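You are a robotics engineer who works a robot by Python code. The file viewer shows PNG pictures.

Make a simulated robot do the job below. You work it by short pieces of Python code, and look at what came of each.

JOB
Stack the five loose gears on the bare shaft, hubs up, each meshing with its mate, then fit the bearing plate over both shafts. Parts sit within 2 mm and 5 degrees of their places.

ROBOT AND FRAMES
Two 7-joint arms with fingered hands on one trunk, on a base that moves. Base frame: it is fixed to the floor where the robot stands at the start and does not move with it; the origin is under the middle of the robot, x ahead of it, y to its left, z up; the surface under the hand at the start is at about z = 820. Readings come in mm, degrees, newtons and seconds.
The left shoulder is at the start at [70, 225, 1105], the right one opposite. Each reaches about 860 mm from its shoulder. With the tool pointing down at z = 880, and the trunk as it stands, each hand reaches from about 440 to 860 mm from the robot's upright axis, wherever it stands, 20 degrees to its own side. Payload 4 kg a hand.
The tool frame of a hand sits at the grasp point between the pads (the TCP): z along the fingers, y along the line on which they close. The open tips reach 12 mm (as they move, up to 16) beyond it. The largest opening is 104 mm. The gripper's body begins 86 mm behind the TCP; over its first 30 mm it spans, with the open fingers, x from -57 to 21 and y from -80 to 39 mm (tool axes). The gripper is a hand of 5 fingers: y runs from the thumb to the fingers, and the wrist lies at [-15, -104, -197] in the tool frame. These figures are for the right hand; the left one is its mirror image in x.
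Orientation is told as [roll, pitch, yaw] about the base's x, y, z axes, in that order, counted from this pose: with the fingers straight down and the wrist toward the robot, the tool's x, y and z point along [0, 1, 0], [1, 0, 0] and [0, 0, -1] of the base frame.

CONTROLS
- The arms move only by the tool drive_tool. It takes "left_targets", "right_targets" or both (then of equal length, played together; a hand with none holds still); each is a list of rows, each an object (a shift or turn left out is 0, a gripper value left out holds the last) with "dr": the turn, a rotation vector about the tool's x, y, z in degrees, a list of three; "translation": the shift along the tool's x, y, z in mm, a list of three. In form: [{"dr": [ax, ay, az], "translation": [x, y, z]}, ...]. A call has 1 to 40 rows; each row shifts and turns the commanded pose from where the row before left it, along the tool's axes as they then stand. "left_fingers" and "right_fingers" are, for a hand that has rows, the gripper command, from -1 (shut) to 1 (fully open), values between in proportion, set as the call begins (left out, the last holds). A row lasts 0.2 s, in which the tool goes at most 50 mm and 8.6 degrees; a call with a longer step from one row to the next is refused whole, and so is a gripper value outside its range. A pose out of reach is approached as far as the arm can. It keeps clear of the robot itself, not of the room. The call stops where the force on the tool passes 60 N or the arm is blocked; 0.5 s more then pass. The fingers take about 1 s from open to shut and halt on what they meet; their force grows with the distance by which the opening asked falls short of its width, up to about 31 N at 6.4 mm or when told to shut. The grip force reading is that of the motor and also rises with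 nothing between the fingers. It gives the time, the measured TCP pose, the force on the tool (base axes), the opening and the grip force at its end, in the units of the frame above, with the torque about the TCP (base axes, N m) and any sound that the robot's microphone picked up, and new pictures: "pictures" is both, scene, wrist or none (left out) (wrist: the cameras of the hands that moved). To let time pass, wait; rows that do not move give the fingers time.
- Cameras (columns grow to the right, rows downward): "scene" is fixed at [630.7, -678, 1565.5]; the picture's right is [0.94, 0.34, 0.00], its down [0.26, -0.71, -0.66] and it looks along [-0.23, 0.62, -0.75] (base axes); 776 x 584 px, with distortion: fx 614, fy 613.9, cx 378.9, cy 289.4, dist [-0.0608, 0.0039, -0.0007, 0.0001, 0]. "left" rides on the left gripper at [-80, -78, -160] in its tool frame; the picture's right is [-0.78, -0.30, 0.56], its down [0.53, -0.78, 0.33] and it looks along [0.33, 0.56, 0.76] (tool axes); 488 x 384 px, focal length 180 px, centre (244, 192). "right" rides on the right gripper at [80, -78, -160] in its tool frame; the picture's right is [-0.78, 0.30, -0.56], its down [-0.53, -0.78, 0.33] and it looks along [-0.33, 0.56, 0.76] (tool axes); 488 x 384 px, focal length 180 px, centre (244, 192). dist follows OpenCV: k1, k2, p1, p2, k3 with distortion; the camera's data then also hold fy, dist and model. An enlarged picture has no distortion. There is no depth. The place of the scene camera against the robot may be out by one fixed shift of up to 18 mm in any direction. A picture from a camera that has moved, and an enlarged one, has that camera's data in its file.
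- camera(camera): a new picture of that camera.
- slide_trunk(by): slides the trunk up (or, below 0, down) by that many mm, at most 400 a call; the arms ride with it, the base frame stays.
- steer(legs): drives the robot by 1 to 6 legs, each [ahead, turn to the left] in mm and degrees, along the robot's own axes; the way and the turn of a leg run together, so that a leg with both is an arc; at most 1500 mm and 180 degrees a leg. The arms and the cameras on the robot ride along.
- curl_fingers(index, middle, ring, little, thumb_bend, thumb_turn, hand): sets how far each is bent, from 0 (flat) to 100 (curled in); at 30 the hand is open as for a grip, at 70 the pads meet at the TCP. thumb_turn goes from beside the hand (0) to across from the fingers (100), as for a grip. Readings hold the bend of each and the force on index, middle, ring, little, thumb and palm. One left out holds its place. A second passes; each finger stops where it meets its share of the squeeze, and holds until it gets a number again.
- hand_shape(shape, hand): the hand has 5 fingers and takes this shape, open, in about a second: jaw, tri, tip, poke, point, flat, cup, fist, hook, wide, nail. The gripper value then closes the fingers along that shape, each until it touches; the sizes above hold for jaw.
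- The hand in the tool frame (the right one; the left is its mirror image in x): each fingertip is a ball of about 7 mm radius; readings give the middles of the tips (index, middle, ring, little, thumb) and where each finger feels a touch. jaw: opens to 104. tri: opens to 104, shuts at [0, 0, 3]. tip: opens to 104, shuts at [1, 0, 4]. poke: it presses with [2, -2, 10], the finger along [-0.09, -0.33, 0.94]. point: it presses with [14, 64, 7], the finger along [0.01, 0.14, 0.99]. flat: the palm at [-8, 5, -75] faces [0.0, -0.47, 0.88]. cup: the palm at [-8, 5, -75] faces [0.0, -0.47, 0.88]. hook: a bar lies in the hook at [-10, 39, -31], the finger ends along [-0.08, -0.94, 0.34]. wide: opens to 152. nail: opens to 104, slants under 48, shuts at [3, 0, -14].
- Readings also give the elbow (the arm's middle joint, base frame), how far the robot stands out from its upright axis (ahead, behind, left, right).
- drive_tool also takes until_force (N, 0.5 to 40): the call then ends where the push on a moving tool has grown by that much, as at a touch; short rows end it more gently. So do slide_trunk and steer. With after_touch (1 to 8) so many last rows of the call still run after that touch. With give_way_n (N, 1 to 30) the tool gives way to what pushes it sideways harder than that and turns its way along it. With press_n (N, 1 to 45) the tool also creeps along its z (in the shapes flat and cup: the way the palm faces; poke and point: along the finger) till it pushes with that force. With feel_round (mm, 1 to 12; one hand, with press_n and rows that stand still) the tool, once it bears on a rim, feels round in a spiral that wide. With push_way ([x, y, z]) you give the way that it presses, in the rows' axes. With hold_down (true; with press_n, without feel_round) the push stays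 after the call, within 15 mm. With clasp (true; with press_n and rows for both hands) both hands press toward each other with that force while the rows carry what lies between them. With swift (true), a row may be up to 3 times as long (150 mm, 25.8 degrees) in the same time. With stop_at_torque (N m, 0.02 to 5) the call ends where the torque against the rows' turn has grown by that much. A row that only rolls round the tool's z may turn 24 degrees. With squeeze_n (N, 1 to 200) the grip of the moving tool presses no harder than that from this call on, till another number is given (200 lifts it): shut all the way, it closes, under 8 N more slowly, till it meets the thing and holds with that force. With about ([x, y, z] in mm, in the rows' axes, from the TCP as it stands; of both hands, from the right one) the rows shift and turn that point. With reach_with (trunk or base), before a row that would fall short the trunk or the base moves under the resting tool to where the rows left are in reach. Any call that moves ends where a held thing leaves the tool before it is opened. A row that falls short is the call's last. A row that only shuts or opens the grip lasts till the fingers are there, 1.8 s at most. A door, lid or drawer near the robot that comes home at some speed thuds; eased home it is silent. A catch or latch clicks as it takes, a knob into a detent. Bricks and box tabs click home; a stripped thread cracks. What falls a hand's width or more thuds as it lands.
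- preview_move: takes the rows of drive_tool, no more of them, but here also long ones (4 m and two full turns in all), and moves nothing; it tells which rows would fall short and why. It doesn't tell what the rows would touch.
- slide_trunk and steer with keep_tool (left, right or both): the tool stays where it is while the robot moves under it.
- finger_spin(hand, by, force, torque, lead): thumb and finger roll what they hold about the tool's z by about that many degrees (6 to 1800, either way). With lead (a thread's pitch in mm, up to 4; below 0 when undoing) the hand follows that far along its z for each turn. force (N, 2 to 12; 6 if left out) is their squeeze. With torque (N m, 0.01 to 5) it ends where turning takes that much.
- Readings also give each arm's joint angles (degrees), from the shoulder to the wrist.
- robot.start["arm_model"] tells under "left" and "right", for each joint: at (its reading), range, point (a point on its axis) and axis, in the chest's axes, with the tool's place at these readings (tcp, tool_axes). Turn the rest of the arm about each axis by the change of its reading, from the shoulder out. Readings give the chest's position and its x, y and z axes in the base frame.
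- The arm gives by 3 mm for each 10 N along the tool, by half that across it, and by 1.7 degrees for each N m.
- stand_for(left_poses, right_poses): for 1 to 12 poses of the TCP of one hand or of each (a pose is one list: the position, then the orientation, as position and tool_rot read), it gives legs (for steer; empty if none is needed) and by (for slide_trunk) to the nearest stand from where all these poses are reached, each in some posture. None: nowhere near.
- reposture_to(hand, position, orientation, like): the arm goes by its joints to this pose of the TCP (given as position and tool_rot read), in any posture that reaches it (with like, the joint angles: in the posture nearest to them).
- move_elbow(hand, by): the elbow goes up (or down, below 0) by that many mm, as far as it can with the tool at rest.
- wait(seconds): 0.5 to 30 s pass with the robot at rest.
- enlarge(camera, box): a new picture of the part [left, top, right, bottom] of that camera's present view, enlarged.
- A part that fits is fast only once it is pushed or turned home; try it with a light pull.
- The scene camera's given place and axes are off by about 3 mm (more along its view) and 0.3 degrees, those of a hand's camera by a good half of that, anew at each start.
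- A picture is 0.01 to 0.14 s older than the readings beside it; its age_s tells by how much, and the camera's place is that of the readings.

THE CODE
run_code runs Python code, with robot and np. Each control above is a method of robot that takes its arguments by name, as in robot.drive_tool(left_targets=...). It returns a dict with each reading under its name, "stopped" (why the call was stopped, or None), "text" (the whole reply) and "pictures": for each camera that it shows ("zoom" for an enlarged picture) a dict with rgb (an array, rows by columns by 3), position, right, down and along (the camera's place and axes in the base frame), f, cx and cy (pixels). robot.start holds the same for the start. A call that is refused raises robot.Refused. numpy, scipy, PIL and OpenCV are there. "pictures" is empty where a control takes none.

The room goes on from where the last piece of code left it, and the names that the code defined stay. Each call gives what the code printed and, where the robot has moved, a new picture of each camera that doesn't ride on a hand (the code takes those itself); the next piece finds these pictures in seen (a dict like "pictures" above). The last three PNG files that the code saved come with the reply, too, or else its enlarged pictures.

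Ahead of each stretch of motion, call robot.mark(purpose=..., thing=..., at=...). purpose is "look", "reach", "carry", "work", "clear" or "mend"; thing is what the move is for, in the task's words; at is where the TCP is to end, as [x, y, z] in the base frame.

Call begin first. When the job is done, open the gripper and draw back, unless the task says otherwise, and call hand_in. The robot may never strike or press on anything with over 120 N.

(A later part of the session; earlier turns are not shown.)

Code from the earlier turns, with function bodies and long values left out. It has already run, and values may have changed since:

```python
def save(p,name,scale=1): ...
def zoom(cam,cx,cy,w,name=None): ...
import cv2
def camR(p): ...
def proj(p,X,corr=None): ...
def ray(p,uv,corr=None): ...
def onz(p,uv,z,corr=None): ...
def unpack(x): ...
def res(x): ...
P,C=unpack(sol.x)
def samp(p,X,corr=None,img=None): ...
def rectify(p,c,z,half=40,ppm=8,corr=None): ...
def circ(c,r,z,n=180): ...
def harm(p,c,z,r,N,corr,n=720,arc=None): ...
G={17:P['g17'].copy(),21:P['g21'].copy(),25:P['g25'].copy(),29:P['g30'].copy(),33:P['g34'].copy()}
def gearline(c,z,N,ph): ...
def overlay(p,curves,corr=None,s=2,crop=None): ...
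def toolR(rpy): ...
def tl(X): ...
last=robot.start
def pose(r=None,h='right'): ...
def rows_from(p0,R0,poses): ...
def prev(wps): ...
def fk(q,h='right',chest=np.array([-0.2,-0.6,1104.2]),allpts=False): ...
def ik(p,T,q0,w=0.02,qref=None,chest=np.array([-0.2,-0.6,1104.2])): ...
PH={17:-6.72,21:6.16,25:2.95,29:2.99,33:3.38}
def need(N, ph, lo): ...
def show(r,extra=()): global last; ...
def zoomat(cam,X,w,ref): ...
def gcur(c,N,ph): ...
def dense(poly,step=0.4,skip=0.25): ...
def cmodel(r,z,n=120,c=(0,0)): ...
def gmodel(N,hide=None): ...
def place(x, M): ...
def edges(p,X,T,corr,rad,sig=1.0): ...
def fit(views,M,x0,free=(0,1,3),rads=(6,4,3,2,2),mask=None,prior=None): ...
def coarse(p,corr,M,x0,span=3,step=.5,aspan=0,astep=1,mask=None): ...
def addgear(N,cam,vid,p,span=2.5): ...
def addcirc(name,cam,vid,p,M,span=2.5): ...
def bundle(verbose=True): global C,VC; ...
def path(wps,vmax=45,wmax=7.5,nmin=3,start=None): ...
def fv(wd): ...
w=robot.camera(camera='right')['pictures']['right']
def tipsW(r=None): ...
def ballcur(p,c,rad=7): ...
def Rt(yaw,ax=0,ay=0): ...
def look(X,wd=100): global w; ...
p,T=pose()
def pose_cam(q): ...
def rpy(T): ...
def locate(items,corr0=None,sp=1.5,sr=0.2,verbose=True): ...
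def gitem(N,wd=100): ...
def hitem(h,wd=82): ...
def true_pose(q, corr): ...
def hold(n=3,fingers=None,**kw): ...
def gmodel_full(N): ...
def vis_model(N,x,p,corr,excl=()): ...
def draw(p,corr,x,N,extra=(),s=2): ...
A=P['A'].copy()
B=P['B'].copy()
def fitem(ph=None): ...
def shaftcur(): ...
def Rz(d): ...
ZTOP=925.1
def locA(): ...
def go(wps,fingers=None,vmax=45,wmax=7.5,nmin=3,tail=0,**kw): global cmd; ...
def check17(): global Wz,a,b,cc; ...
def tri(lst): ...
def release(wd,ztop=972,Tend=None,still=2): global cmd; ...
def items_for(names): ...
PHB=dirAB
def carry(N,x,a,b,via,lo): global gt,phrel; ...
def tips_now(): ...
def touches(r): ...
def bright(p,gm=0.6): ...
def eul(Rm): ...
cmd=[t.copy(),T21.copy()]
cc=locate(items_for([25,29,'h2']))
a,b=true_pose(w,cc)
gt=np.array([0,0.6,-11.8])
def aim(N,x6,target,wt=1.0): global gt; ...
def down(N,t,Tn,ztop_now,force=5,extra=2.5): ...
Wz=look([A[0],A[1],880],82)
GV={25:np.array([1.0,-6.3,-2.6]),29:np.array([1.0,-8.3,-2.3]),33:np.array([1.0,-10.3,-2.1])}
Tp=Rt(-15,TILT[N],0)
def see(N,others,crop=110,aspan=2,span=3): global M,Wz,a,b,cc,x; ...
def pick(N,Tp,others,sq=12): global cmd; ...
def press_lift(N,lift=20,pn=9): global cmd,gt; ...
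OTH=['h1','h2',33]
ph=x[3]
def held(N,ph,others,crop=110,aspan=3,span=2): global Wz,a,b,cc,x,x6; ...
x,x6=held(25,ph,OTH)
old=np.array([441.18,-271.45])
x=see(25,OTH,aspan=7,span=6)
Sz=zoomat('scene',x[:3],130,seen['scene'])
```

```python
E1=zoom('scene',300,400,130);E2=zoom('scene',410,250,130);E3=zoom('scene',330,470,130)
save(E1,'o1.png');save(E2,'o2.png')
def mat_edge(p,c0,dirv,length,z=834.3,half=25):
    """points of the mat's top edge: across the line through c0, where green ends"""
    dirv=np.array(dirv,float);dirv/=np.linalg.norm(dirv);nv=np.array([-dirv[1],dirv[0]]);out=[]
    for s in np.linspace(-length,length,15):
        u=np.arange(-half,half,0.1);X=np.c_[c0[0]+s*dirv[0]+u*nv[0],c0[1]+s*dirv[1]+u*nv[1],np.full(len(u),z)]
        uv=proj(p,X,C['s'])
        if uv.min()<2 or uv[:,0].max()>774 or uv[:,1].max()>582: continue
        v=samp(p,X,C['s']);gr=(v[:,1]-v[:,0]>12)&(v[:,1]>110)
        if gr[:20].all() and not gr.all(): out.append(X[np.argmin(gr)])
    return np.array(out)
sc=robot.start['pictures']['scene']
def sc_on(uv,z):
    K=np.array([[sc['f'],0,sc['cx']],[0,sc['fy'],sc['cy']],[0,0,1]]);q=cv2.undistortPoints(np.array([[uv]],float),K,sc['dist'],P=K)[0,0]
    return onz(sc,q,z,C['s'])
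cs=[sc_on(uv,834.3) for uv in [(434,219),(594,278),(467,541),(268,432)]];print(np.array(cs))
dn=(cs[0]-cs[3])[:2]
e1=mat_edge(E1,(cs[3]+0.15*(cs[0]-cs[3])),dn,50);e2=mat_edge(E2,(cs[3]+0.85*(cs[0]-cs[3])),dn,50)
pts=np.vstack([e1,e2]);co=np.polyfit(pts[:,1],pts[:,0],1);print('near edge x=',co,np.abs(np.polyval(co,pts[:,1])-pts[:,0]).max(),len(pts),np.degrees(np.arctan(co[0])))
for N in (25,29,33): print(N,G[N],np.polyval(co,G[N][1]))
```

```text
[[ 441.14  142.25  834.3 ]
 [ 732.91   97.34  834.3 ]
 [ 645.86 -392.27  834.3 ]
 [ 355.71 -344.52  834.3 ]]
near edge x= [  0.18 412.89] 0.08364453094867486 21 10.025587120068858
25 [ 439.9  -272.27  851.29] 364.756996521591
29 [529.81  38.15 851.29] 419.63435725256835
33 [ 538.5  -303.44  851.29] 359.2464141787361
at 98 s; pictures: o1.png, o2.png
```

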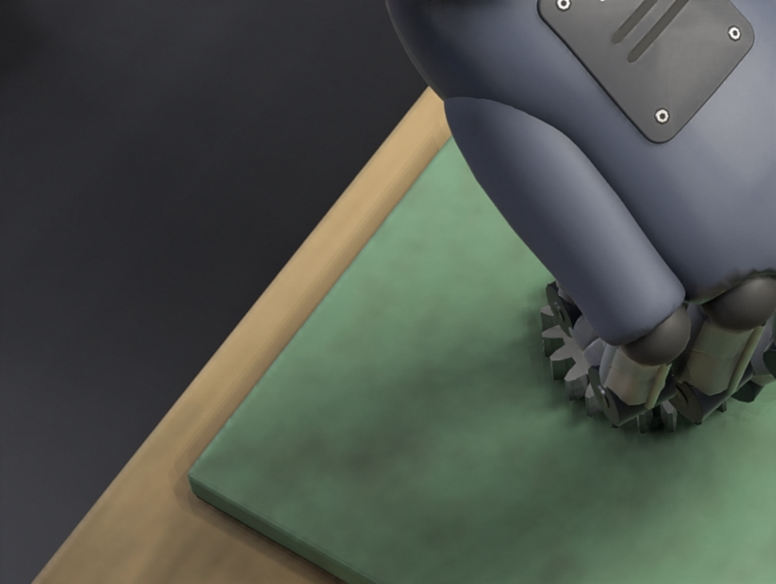

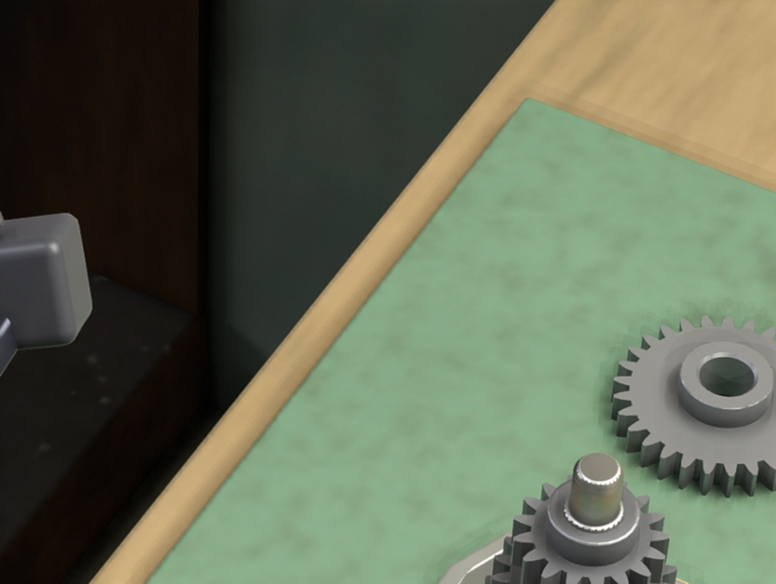

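```python
nrm=np.array([-np.cos(np.arctan(co[0])),np.sin(np.arctan(co[0])),0]);print(nrm)
def edge_dist(c): return (c[0]-np.polyval(co,c[1]))*np.cos(np.arctan(co[0]))
def pv(wps):
    rows=rows_from(cmd[0],cmd[1],[(np.array(p,float),T) for p,T in wps]);return robot.preview_move(right_targets=rows)['text'].split('\n')[0]
for N in (25,29,33):
    c=G[N]+nrm*(edge_dist(G[N])-(N+2-7));print(N,edge_dist(G[N]),c)
    for yaw in (-10,):
        print(pv([([450,-250,980],Rt(yaw)),([*G[N][:2],980],Rt(yaw)),([*G[N][:2],844],Rt(yaw)),([*c[:2],844],Rt(yaw)),([*c[:2],842],Rt(yaw,-3.5)),([*c[:2]+[10,0],900],Rt(yaw,-3.5)),([514,-145,965],Rt(-10,-3.5))]))
    ch=np.array(last['chest position'])
    for tz in (0,60,120):
        q,e=ik(np.r_[c[:2],842],Rt(-10,-3.5),np.array(last['right_joint angles']),chest=ch+[0,0,tz]);print('  trunk+',tz,q.round(0),round(e,1))
```

```text
[-0.98  0.17  0.  ]
25 73.99206104772006 [ 386.73 -262.87  851.29]
right hand would fall short: row 4, 5, 6 (row 4: joint 4 at its end (1 is at the shoulder); short by 13.0 mm and 0.0 degrees; another posture of the arm reaches the last pose; with reach_with the robot looks for a place from which the rows are in reach)
  trunk+ 0 [ 76.  76. -95. 144.  35. -77.  86.] 15.0
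  trunk+ 60 [ 54.  74. -89. 142.  16. -76.  92.] 0.0
  trunk+ 120 [ 47.  70. -92. 135.   5. -71.  96.] 0.0
29 108.49050828395437 [446.61  52.86 851.29]
every row is in reach
  trunk+ 0 [  72.    7.  -89.  112.   34. -109.  105.] 0.0
  trunk+ 60 [  65.    7.  -93.  108.   25. -105.  104.] 0.0
  trunk+ 120 [ 58.   8. -96. 102.  18. -99. 104.] 0.0
33 176.52049394197402 [ 392.25 -277.58  851.29]
right hand would fall short: row 4, 5, 6 (row 4: joint 4 at its end (1 is at the shoulder); short by 5.0 mm and 0.0 degrees; another posture of the arm reaches the last pose; with reach_with the robot looks for a place from which the rows are in reach)
  trunk+ 0 [ 71.  79. -91. 144.  34. -74.  84.] 9.2
  trunk+ 60 [ 54.  77. -88. 141.  17. -72.  90.] 0.0
  trunk+ 120 [ 47.  72. -92. 134.   6. -68.  95.] 0.0
at 98 s; pictures: scene
```

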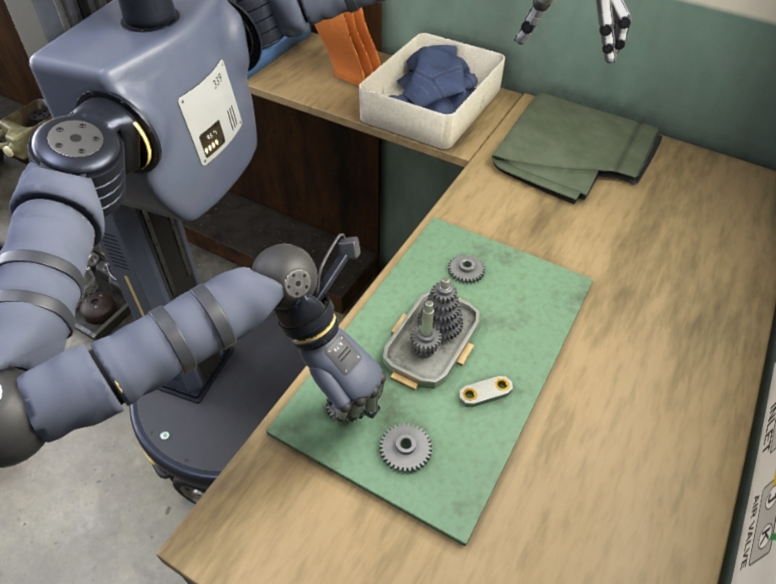

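```python
def plan_drag(N,yaw,dist_fn,nv,final):
    dv=Rz(yaw)@np.array([-1.,0,0]);c=G[N]+dv*(dist_fn(G[N])-final)/(dv@nv);return c
for yaw in (8,12,16,20):
    c=plan_drag(25,yaw,edge_dist,nrm,31*np.cos(np.radians(yaw+10))-9);print(yaw,c,edge_dist(c))
    print(pv([([*G[25][:2],864],Rt(yaw)),([*G[25][:2],845],Rt(yaw)),([*c[:2],845],Rt(yaw)),([*c[:2],841],Rt(yaw,-4)),([*c[:2]+[0,0],865],Rt(yaw,-4)),([*c[:2]+[40,20],930],Rt(yaw-5,-4)),([514,-145,965],Rt(-10,-4))]))
    for zz in (841,865):
        q,e=ik(np.r_[c[:2],zz],Rt(yaw,-4),np.array(last['right_joint angles']),chest=ch);print('  ',q.round(0),round(e,1))
```

```text
8 [ 384.17 -280.1   851.29] 20.48275200514976
right hand would fall short: row 5, 6 (row 5: joint 4 at its end (1 is at the shoulder); short by 20.0 mm and 2.0 degrees; another posture of the arm reaches the last pose; with reach_with the robot looks for a place from which the rows are in reach)
   [ 67.  89. -88. 144.  36. -54.  64.] 3.7
   [ 74.  90. -89. 144.  45. -56.  59.] 8.5
12 [ 382.65 -284.43  851.29] 19.74269949157039
right hand would fall short: row 5 (row 5: joint 4 at its end (1 is at the shoulder); short by 21.0 mm and 0.0 degrees; another posture of the arm reaches the last pose; with reach_with the robot looks for a place from which the rows are in reach)
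   [ 64.  91. -86. 144.  37. -50.  59.] 0.0
   [ 71.  93. -86. 144.  47. -51.  54.] 4.5
16 [ 380.92 -289.18  851.29] 18.862615435274193
every row is in reach
   [ 64.  94. -86. 143.  41. -45.  52.] 0.0
   [ 67.  95. -83. 144.  48. -48.  49.] 0.0
20 [ 378.96 -294.45  851.29] 17.846787517317615
every row is in reach
   [ 64.  95. -86. 141.  46. -41.  44.] 0.0
   [ 67.  97. -83. 143.  53. -43.  40.] 0.0
at 98 s; pictures: scene
```

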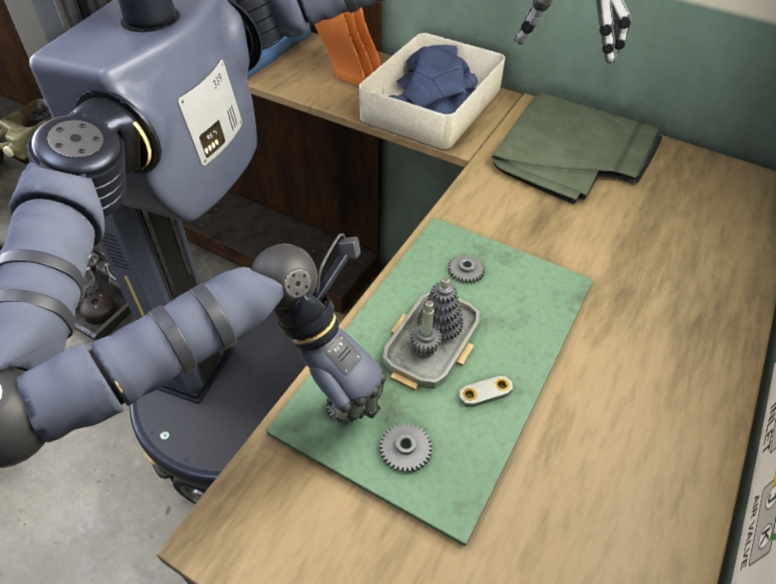

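```python
E4=zoom('scene',400,510,130)
e3=mat_edge(E3,cs[3]+0.25*(cs[2]-cs[3]),-(cs[2]-cs[3])[:2],45);e4=mat_edge(E4,cs[3]+0.75*(cs[2]-cs[3]),-(cs[2]-cs[3])[:2],45)
pts=np.vstack([e3,e4]);cr=np.polyfit(pts[:,0],pts[:,1],1);print('right edge y=',cr,np.abs(np.polyval(cr,pts[:,0])-pts[:,1]).max(),len(pts))
def rdist(c): return (c[1]-np.polyval(cr,c[0]))*np.cos(np.arctan(cr[0]))
nr=np.array([np.sin(np.arctan(cr[0])),-np.cos(np.arctan(cr[0])),0]);print(nr,[rdist(G[N]) for N in (25,33)])
q0=np.array(last['right_joint angles'])
for tz in (0,110):
    print('trunk',tz)
    for name,p_,T_ in [('25 near',[387,-263,842],Rt(-10,-4)),('25 near up',[387,-263,870],Rt(-10,-4)),('25 right',[428,-338,842],Rt(70,-4)),('33 right',[530,-348,842],Rt(70,-4)),('29',[530,38,845],Rt(-10)),('29 near',[446,53,842],Rt(-10,-4)),('29 up',[450,40,965],Rt(-10,-4)),('A',[514,-145,965],Rt(-10,-4)),('Alow',[514,-145,888],Rt(-10,-4)),('plate',[617,-183,844],Rt(-51))]:
        q,e=ik(np.array(p_,float),T_,q0,chest=ch+[0,0,tz]);print('  ',name,q.round(0),round(e,1),fk(q,chest=ch+[0,0,tz],allpts=True)[2][3].round(0))
```

```text
right edge y= [  -0.18 -280.53] 0.6634808858890437 20
[-0.18 -0.98  0.  ] [np.float64(85.79839983505225), np.float64(72.5273172167271)]
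trunk 0
   25 near [ 76.  76. -96. 144.  34. -77.  87.] 15.8 [ 166. -542. 1086.]
   25 near up [ 85.  76. -96. 144.  44. -78.  84.] 21.0 [ 167. -542. 1100.]
   25 right [ 60.  85. -72. 108. 120. -54. -62.] 0.1 [ 114. -554. 1093.]
   33 right [ 49.  64. -47.  84. 108. -72. -61.] 0.0 [ 198. -517. 1018.]
   29 [ 75.  10. -86.  98.  39. -97.  94.] 0.0 [ 388. -267. 1030.]
   29 near [  72.    7.  -89.  112.   33. -110.  105.] 0.0 [ 383. -246. 1008.]
   29 up [  88.    8.  -80.  115.   52. -114.  104.] 0.0 [ 399. -253. 1104.]
   A [ 85.  43. -76. 123.  51. -98.  83.] 0.0 [ 325. -436. 1095.]
   Alow [ 76.  43. -81. 123.  40. -93.  86.] 0.0 [ 317. -439. 1052.]
   plate [  76.   28.  -82.   88.   42. -102.  105.] 0.0 [ 361. -366. 1041.]
trunk 110
   25 near [ 48.  71. -92. 136.   6. -72.  96.] 0.0 [ 165. -531. 1135.]
   25 near up [ 51.  73. -90. 140.  11. -74.  94.] 0.0 [ 161. -535. 1147.]
   25 right [ 36.  77. -61.  99. 117. -46. -72.] 0.1 [ 131. -544. 1153.]
   33 right [ 38.  57. -45.  76. 105. -65. -72.] 0.0 [ 199. -496. 1080.]
   29 [ 64.  10. -91.  90.  27. -87.  95.] 0.0 [ 366. -261. 1078.]
   29 near [  59.    8.  -96.  103.   19. -100.  105.] 0.0 [ 352. -250. 1051.]
   29 up [  73.    9.  -88.  114.   35. -110.  104.] 0.0 [ 385. -259. 1128.]
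   A [ 72.  43. -83. 122.  35. -91.  87.] 0.0 [ 312. -438. 1145.]
   Alow [ 63.  42. -87. 118.  25. -84.  89.] 0.0 [ 301. -434. 1106.]
   plate [ 66.  26. -85.  80.  34. -92. 108.] 0.0 [ 350. -351. 1097.]
at 98 s; pictures: 371_zoom.png
```

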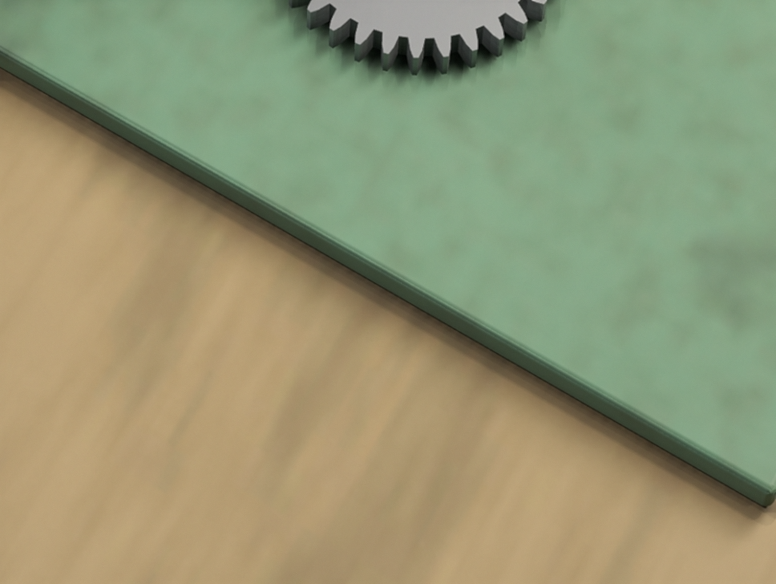

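```python
import inspect, time
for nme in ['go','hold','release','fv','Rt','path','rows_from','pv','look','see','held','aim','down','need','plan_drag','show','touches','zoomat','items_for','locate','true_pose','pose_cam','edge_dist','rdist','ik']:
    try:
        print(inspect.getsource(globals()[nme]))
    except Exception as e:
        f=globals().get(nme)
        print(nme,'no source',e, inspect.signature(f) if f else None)
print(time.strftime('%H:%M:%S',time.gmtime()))
p=robot.camera(camera='scene')['pictures']['scene']; save(p,'s',1.5)
p=robot.camera(camera='right')['pictures']['right']; save(p,'r',2)
```

```text
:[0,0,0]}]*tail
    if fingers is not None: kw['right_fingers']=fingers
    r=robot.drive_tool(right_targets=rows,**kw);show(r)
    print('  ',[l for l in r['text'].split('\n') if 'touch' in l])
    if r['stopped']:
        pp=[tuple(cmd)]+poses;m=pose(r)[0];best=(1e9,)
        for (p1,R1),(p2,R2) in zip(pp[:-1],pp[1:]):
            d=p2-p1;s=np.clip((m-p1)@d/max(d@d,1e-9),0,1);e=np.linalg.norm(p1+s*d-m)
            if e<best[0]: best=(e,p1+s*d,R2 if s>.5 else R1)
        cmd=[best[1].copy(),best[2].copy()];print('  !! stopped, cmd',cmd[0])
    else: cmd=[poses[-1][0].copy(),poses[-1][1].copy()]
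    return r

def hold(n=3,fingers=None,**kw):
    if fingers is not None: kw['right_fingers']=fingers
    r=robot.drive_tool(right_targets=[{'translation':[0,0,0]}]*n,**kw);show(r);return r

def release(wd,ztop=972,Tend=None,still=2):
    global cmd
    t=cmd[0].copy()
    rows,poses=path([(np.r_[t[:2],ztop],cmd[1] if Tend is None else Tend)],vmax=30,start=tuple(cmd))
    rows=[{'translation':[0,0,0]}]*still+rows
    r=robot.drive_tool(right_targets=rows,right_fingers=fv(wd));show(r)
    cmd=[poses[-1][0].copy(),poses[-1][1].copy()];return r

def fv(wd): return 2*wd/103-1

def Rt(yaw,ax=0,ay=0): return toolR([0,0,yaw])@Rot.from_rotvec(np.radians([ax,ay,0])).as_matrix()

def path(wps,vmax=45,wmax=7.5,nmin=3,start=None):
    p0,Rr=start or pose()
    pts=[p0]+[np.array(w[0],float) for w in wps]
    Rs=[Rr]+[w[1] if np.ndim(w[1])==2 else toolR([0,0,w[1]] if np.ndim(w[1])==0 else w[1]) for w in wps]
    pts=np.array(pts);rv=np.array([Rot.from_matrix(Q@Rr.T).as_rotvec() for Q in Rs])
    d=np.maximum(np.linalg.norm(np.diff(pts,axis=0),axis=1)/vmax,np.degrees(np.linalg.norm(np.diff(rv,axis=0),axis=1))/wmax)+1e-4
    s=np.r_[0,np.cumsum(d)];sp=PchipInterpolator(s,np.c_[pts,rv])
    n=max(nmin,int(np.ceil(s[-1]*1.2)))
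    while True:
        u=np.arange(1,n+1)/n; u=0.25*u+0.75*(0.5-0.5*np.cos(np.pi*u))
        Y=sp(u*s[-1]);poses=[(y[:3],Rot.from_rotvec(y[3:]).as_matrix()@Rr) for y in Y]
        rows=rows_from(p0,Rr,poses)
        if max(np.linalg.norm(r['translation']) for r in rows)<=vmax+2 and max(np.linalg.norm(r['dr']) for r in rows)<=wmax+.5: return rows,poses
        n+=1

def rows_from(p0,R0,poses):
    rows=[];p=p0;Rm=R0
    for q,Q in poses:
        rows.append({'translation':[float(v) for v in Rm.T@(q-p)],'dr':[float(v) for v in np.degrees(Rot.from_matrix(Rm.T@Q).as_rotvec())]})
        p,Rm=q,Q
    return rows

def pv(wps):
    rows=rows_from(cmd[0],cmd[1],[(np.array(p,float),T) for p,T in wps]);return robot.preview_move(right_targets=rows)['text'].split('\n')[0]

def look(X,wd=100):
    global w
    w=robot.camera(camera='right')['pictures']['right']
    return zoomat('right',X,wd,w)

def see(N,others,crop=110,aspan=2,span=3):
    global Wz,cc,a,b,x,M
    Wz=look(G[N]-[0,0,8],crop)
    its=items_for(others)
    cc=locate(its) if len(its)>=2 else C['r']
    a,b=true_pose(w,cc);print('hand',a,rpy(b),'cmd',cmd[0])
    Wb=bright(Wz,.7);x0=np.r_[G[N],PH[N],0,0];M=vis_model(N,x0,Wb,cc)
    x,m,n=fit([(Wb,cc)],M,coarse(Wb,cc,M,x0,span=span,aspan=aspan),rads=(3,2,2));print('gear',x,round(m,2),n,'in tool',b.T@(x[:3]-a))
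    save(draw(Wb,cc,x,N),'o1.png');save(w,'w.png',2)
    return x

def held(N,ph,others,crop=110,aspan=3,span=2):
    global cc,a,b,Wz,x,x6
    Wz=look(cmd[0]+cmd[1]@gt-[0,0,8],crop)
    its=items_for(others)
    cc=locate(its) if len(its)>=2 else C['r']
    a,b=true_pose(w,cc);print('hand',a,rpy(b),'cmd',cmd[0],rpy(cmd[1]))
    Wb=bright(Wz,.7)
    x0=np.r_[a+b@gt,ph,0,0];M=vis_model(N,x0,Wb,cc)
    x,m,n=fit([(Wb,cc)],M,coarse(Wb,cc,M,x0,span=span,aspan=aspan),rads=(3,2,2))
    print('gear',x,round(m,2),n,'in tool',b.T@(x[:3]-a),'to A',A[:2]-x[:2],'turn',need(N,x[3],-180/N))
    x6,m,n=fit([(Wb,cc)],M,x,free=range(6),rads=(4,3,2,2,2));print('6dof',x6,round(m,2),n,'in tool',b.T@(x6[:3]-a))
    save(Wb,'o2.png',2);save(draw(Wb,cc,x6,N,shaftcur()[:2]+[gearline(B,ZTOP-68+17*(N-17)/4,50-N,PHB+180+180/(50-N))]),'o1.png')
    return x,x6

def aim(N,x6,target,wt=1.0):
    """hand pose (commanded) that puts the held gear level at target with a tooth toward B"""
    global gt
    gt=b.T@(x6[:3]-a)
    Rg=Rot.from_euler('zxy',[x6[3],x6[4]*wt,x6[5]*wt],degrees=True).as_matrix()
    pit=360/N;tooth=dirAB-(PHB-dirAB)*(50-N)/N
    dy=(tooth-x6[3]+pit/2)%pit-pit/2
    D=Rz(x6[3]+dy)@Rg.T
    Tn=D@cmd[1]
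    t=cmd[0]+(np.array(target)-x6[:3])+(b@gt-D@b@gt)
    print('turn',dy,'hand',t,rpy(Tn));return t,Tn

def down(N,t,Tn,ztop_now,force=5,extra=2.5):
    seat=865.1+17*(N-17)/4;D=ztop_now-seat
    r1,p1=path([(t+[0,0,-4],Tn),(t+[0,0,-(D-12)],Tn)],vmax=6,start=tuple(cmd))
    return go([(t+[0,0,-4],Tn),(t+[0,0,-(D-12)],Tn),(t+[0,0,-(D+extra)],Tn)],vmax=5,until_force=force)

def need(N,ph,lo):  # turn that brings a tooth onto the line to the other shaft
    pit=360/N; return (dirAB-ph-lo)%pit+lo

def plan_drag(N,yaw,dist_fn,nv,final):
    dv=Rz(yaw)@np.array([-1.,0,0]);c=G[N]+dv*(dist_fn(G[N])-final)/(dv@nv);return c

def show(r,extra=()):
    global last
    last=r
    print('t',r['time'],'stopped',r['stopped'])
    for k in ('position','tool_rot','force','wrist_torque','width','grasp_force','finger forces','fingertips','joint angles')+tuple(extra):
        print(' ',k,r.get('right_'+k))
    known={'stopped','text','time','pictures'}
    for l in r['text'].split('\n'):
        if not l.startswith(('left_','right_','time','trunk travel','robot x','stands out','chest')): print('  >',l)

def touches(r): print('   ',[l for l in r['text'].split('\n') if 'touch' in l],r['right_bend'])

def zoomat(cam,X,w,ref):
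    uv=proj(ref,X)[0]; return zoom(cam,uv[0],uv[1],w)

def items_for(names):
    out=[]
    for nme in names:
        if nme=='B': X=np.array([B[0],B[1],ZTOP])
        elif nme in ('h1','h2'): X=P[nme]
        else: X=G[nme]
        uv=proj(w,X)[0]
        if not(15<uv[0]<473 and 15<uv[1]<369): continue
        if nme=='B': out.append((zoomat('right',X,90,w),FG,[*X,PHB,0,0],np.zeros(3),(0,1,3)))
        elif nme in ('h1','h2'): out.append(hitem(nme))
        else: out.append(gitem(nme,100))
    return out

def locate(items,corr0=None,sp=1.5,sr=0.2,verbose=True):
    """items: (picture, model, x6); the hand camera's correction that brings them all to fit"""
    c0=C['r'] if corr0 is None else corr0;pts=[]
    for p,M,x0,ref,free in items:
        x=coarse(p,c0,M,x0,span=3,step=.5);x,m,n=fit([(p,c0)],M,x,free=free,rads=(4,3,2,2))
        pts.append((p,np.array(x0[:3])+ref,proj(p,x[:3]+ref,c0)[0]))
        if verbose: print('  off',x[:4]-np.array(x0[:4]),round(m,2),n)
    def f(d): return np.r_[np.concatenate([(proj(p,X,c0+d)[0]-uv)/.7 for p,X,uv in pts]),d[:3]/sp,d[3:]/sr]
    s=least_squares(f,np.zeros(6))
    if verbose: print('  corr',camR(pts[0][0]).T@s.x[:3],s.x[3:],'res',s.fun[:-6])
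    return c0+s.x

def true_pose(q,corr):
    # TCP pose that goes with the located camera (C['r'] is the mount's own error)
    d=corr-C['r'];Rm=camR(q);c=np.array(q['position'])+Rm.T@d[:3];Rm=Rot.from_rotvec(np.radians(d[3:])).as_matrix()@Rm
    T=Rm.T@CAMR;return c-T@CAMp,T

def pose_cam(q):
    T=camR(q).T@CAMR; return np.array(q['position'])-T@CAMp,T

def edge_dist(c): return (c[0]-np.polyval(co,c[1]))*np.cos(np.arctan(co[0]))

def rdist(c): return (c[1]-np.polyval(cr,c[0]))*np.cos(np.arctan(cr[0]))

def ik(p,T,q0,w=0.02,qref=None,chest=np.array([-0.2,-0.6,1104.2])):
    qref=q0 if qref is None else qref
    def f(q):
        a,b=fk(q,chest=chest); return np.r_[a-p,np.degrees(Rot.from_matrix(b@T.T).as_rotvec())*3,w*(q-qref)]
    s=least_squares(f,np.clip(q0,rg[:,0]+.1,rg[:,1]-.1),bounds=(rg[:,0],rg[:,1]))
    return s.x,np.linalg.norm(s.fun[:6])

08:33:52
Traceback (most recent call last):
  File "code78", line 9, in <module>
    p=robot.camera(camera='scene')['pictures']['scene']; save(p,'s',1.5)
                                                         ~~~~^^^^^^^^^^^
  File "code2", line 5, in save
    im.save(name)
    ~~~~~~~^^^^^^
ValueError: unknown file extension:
at 98 s; pictures: none, as the robot has not moved
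```

```python
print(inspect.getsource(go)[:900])
p=robot.camera(camera='scene')['pictures']['scene']; save(p,'s.png',1.5)
p=robot.camera(camera='right')['pictures']['right']; save(p,'r.png',2)
print(cmd, G, PH)
```

```text
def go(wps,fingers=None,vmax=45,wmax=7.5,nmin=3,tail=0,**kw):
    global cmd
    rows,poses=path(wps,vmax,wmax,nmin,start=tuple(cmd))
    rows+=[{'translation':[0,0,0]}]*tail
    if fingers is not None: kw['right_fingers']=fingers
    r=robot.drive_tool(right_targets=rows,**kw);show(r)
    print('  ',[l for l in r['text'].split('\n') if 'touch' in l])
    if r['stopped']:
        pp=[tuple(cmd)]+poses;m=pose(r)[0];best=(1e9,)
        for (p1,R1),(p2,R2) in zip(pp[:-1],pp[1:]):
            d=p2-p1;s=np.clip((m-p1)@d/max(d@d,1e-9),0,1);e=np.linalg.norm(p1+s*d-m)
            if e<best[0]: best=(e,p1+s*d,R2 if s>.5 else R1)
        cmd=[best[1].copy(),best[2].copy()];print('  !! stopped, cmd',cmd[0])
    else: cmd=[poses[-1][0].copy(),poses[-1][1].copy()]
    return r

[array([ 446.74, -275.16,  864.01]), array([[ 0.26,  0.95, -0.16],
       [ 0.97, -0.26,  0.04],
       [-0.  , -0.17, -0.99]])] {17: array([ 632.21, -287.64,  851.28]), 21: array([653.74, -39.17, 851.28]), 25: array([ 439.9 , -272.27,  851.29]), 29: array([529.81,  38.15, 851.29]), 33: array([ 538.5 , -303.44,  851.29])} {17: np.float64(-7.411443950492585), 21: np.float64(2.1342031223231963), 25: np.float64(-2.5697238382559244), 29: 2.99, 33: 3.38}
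at 98 s; pictures: s.png, r.png
```

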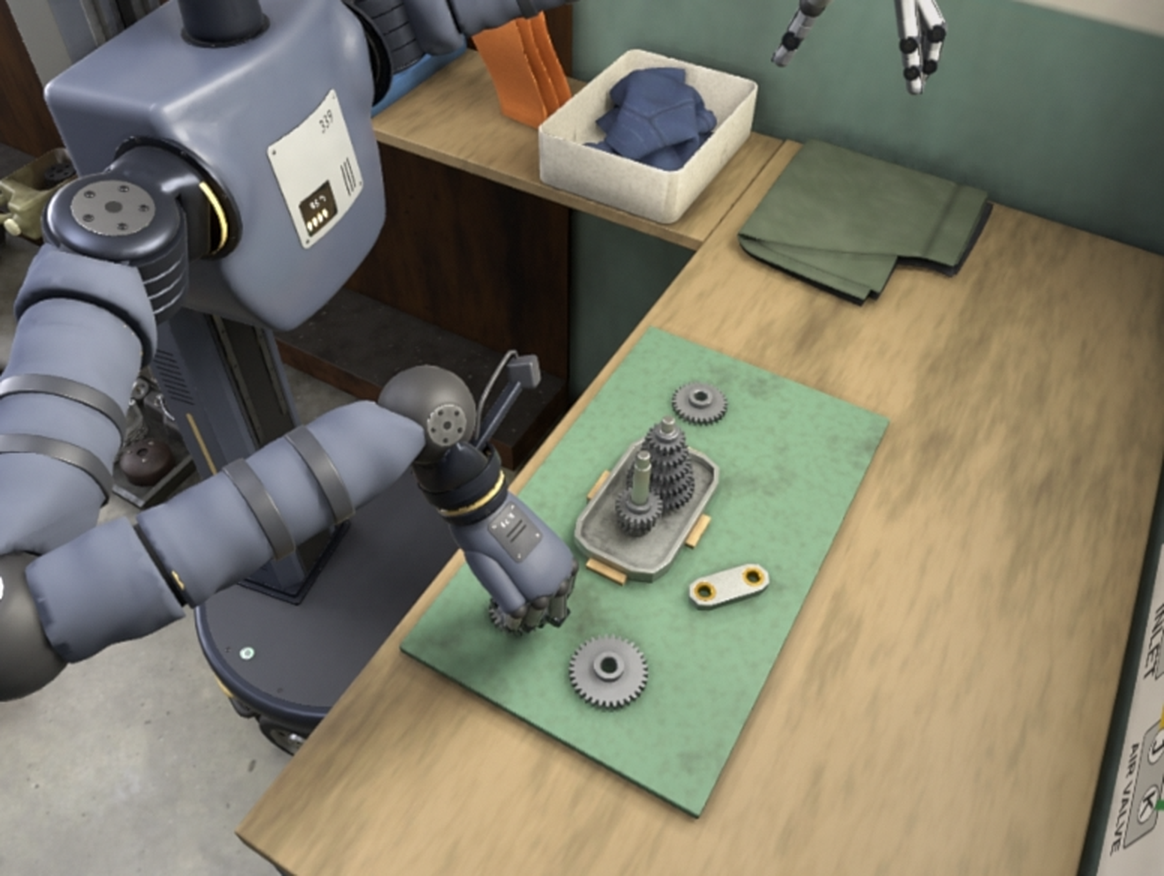

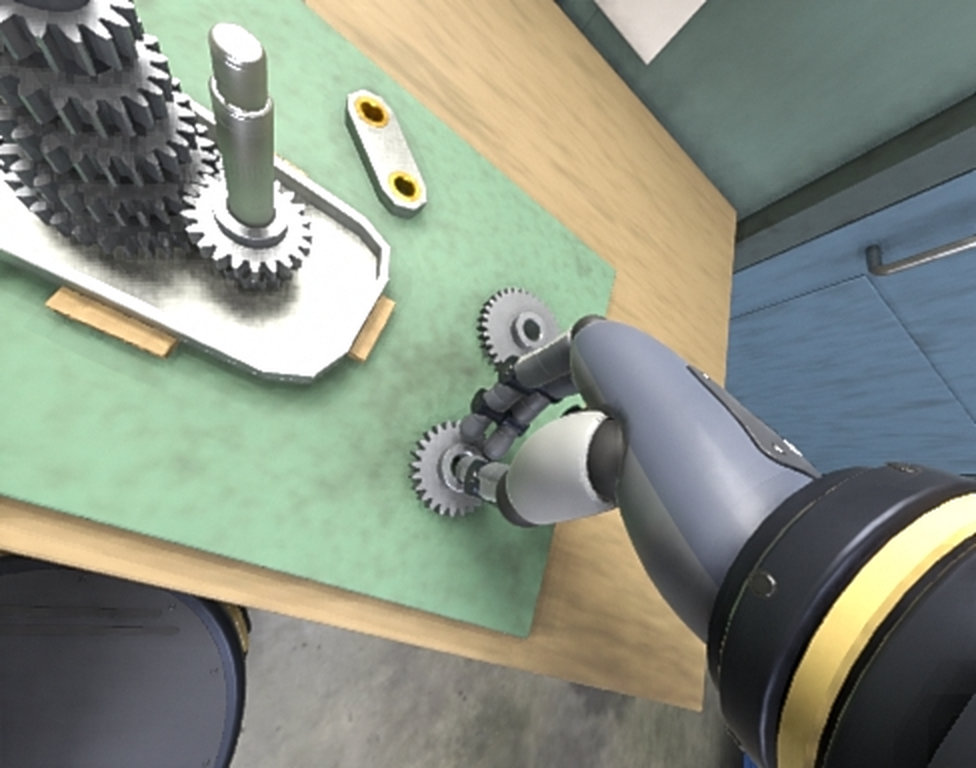

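```python
T=Rt(-10,0,0)
off=T@np.array([1.5,0.7,0])
p0=np.r_[(G[25]-off)[:2],866]
robot.mark(purpose='reach',thing='25-tooth gear',at=[float(v) for v in np.r_[p0[:2],845.5]])
r=go([(p0,T)],fingers=fv(64),vmax=20,wmax=4,nmin=4)
r=robot.slide_trunk(by=110,keep_tool='both');show(r);print(r['text'])
```

```text
t 99.8 stopped None
  position [438.7, -272.5, 866.2]
  tool_rot [0.2, -0.5, -9.7]
  force [-0.2, -0.4, -0.6]
  wrist_torque [-0.01, 0.03, -0.03]
  width 65.8
  grasp_force 0.0
  finger forces [0.0, 0.0, 0.0, 0.1, 0.0, 0.0]
  fingertips [[8.3, 39.1, 3.7], [-9.3, 39.6, 3.8], [-25.1, -6.8, -54.9], [-35.8, -9.3, -61.3], [0.1, -40.9, 3.5]]
  joint angles [68.6, 74.2, -78.2, 137.7, 43.2, -78.2, 77.4]
  > right joints allow a turn about the tool's z of: [90.0, -240.0]
   []
t 102.1 stopped None
  position [439.9, -271.7, 865.1]
  tool_rot [0.2, -0.4, -9.8]
  force [0.2, -0.9, 0.0]
  wrist_torque [0.01, -0.02, -0.02]
  width 65.8
  grasp_force 0.0
  finger forces [0.1, 0.1, 0.0, 0.0, 0.0, 0.0]
  fingertips [[8.3, 39.1, 3.7], [-9.3, 39.6, 3.8], [-25.1, -6.8, -54.9], [-35.8, -9.3, -61.3], [0.1, -40.9, 3.5]]
  joint angles [56.6, 70.0, -87.3, 129.8, 23.6, -68.1, 85.4]
time: 102.1
left_position: [598.4, 134.7, 1194.2]
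left_tool_rot: [0.0, 0.1, 0.0]
left_force: [-0.3, 0.4, 0.2]
left_wrist_torque: [0.01, -0.03, -0.03]
left_width: 104.1
left_grasp_force: 0.0
left_shape: jaw
left_bend: [30.0, 30.0, 30.0, 30.0, 30.0, 97.0]
left_finger forces: [0.0, 0.0, 0.0, 0.0, 0.0, 0.1]
left_fingertips: [[-6.1, 58.2, 2.9], [11.3, 59.8, 4.2], [28.3, 59.5, 0.6], [42.5, 57.0, -19.1], [-0.6, -59.0, 1.5]]
left_joint angles: [94.7, 33.0, -65.5, 94.4, 63.7, -96.9, 53.9]
left_elbow: [355.5, 392.2, 1250.9]
right_position: [439.9, -271.7, 865.1]
right_tool_rot: [0.2, -0.4, -9.8]
right_force: [0.2, -0.9, 0.0]
right_wrist_torque: [0.01, -0.02, -0.02]
right_width: 65.8
right_grasp_force: 0.0
right_shape: tri
right_bend: [45.0, 45.0, 95.0, 96.0, 44.0, 99.0]
right_finger forces: [0.1, 0.1, 0.0, 0.0, 0.0, 0.0]
right_fingertips: [[8.3, 39.1, 3.7], [-9.3, 39.6, 3.8], [-25.1, -6.8, -54.9], [-35.8, -9.3, -61.3], [0.1, -40.9, 3.5]]
right_joint angles: [56.6, 70.0, -87.3, 129.8, 23.6, -68.1, 85.4]
right_elbow: [178.2, -528.2, 1148.1]
trunk travel left (down, up): [-716.0, 224.0]
robot x, y, heading: [-3.7, 0.7, -0.1]
stands out: [675.0, 270.0, 467.0, 595.0]
chest position: [0.6, -0.3, 1218.8]
chest axes: [[1.0, 0.0, -0.0002], [0.0, 1.0, 0.0001], [0.0002, -0.0001, 1.0]]
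at 102 s; pictures: scene
```

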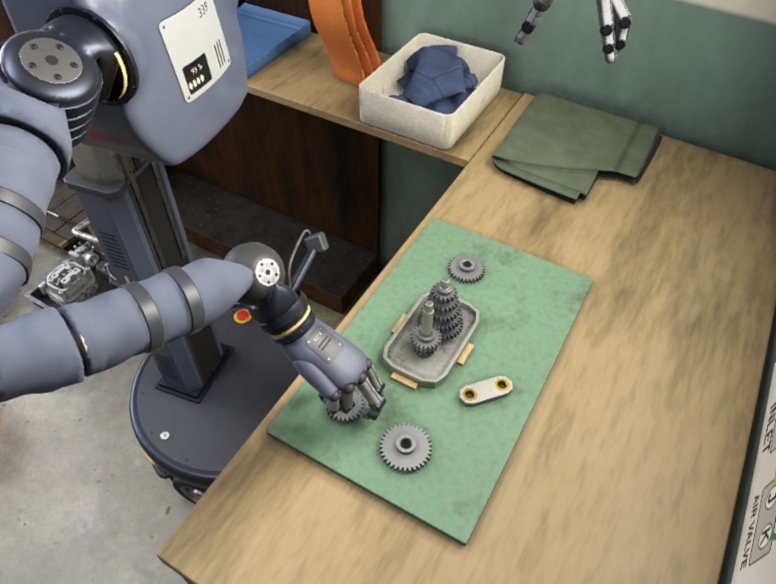

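```python
x=see(25,[33,'h1','h2'],aspan=4)
c=plan_drag(25,-10,edge_dist,nrm,20);print(c)
print(pv([(np.r_[p0[:2],845.5],T),(np.r_[(c-off)[:2],845.5],T),(np.r_[(c-off)[:2],842],Rt(-10,-4,0)),(np.r_[(c-off)[:2],870],Rt(-10,-4,0)),([470,-180,975],T),([514,-145,970],T),([514,-145,887],T)]))
```

```text
off [-1.44  1.24  0.    0.06] 0.21 303
  off [-1.68  1.16  0.    0.  ] 0.32 120
  off [-1.93  0.9   0.    0.  ] 0.3 120
  corr [ 0.73 -0.95  0.19] [-0.07 -0.05 -0.04] res [-0.25 -0.19  0.55  0.43 -0.28 -0.31]
hand [ 438.58 -272.21  865.19] [ 0.24 -0.46 -9.83] cmd [ 438.95 -273.62  866.  ]
gear [ 439.65 -272.3   851.29   -2.53    0.      0.  ] 0.22 424 in tool [ 0.04  0.96 13.91]
[ 386.72 -262.89  851.29]
every row is in reach
at 102 s; pictures: scene, o1.png, w.png
```

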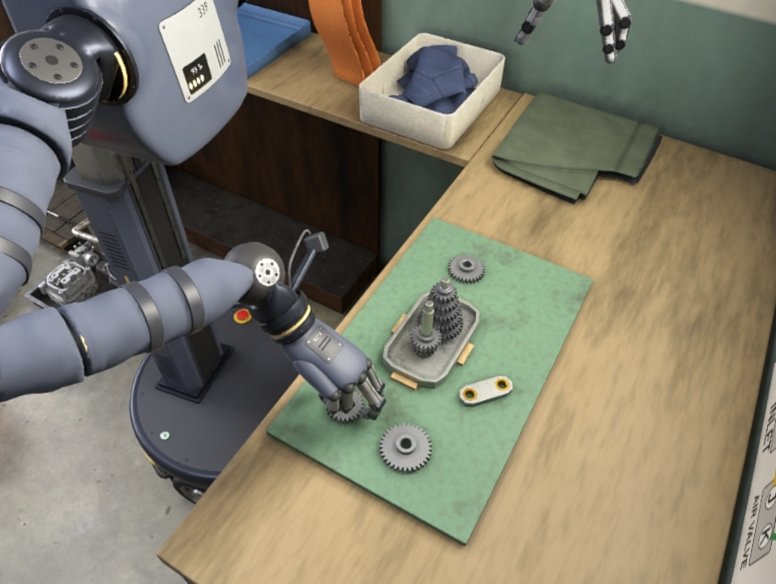

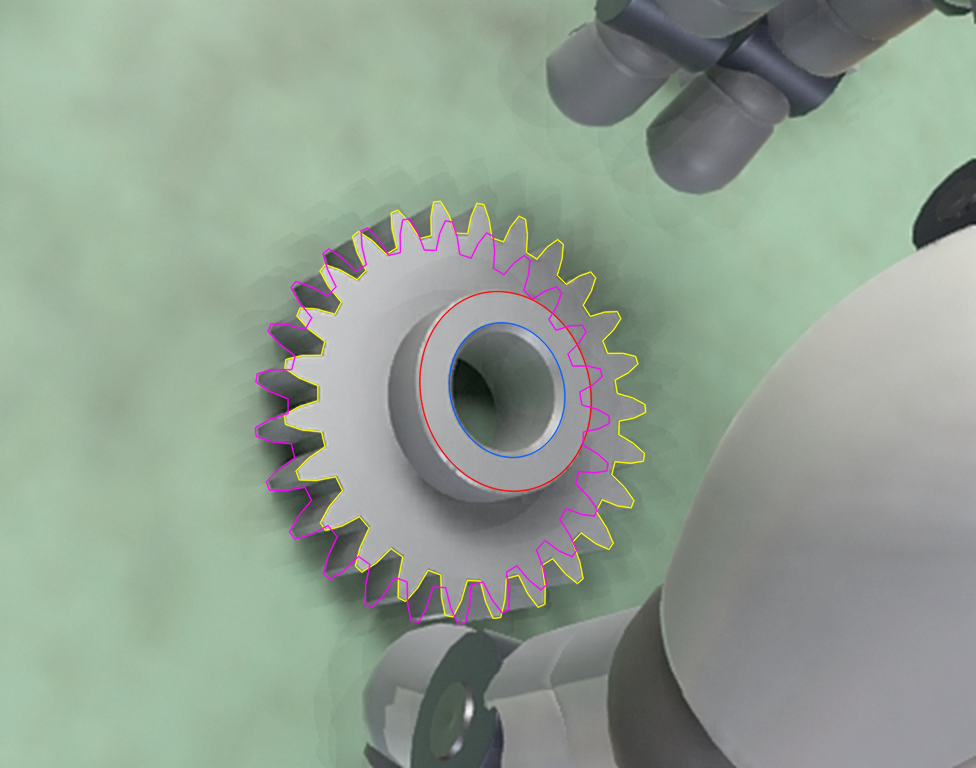

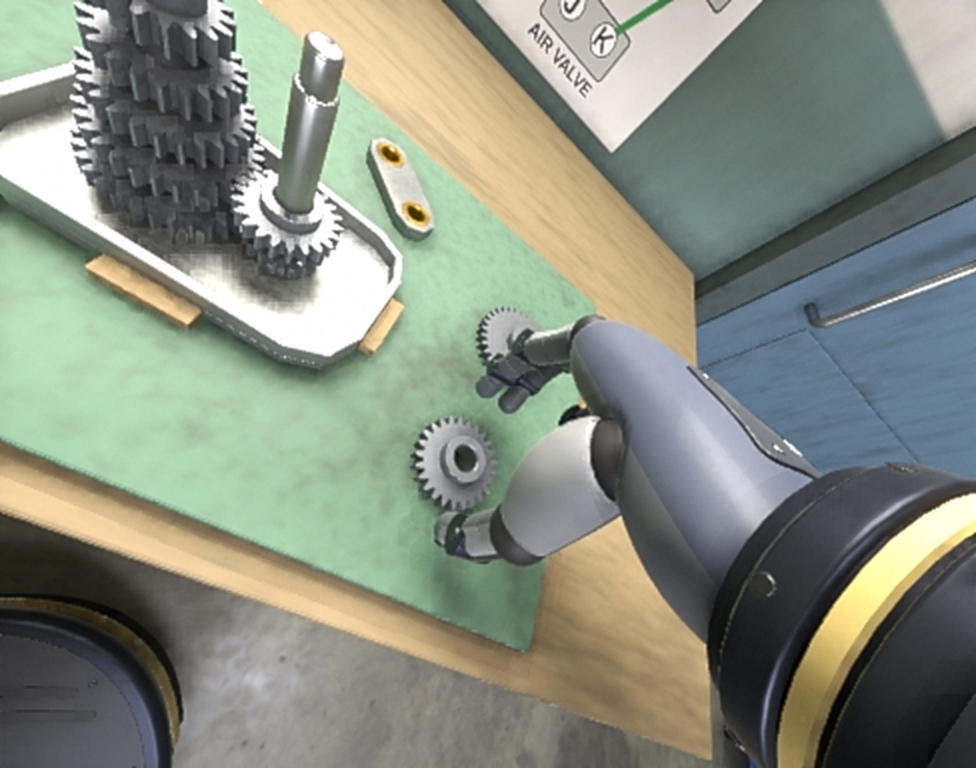

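```python
G[25]=x[:3].copy();PH[25]=x[3]
e=a-cmd[0];print(e)
c=plan_drag(25,-10,edge_dist,nrm,20)
p1=np.r_[(G[25]-off)[:2],845.5]-e
p2=np.r_[(c-off)[:2],845.5]-e
r=go([(p1+[0,0,6],T),(p1,T)],vmax=8,until_force=4)
robot.mark(purpose='work',thing='25-tooth gear',at=[float(v) for v in p2])
if not r['stopped']:
    r=go([(p2,T)],vmax=9)
    G[25]=np.r_[(p2+e+T@np.array([1.5,7.5,0]))[:2],851.29]
    x=see(25,[33,'h1','h2'],aspan=7,span=4);print('edge',edge_dist(x[:3]))
```

```text
[-0.37  1.41 -0.81]
t 103.2 stopped None
  position [439.5, -274.4, 845.8]
  tool_rot [0.3, -0.3, -9.8]
  force [-0.6, -0.6, -0.1]
  wrist_torque [0.0, 0.02, 0.03]
  width 65.8
  grasp_force 0.0
  finger forces [0.1, 0.0, 0.1, 0.1, 0.1, 0.1]
  fingertips [[8.3, 39.1, 3.7], [-9.3, 39.6, 3.8], [-25.1, -6.8, -54.9], [-35.8, -9.3, -61.3], [0.1, -40.9, 3.5]]
  joint angles [54.3, 69.0, -88.1, 127.6, 20.7, -66.3, 86.7]
  > right joints allow a turn about the tool's z of: [100.0, -50.0]
   []
t 105.3 stopped None
  position [385.9, -264.4, 847.0]
  tool_rot [0.3, -0.5, -9.8]
  force [2.7, 0.0, 1.1]
  wrist_torque [0.0, -0.08, -0.03]
  width 66.2
  grasp_force 0.0
  finger forces [1.4, 0.9, 0.1, 0.0, 0.0, 0.0]
  fingertips [[8.6, 39.8, 3.8], [-8.4, 40.6, 2.9], [-25.1, -6.8, -54.9], [-35.8, -9.3, -61.3], [0.1, -40.9, 3.5]]
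  joint angles [49.2, 72.2, -89.4, 136.4, 13.2, -70.6, 92.1]
  > right joints allow a turn about the tool's z of: [80.0, -50.0]
   ['right_touch: [[9.1, 33.5, 5.8], [-9.6, 34.1, 5.2], -, -, -]']
  off [-2.81  2.02  0.    0.03] 0.24 515
  off [-3.16  1.21  0.    0.  ] 0.25 120
  off [-3.58  0.81  0.    0.  ] 0.24 120
  corr [ 0.62 -0.8   0.83] [-0.08 -0.09  0.  ] res [-0.01 -0.23  0.32  0.37 -0.22 -0.24]
hand [ 386.19 -264.61  845.7 ] [ 0.24 -0.67 -9.79] cmd [ 386.13 -265.73  846.31]
gear [ 396.46 -264.74  851.29   -3.31    0.      0.  ] 0.24 404 in tool [ 1.64 10.21 -5.46]
edge 29.913898824715893
at 105 s; pictures: scene, o1.png, w.png
```

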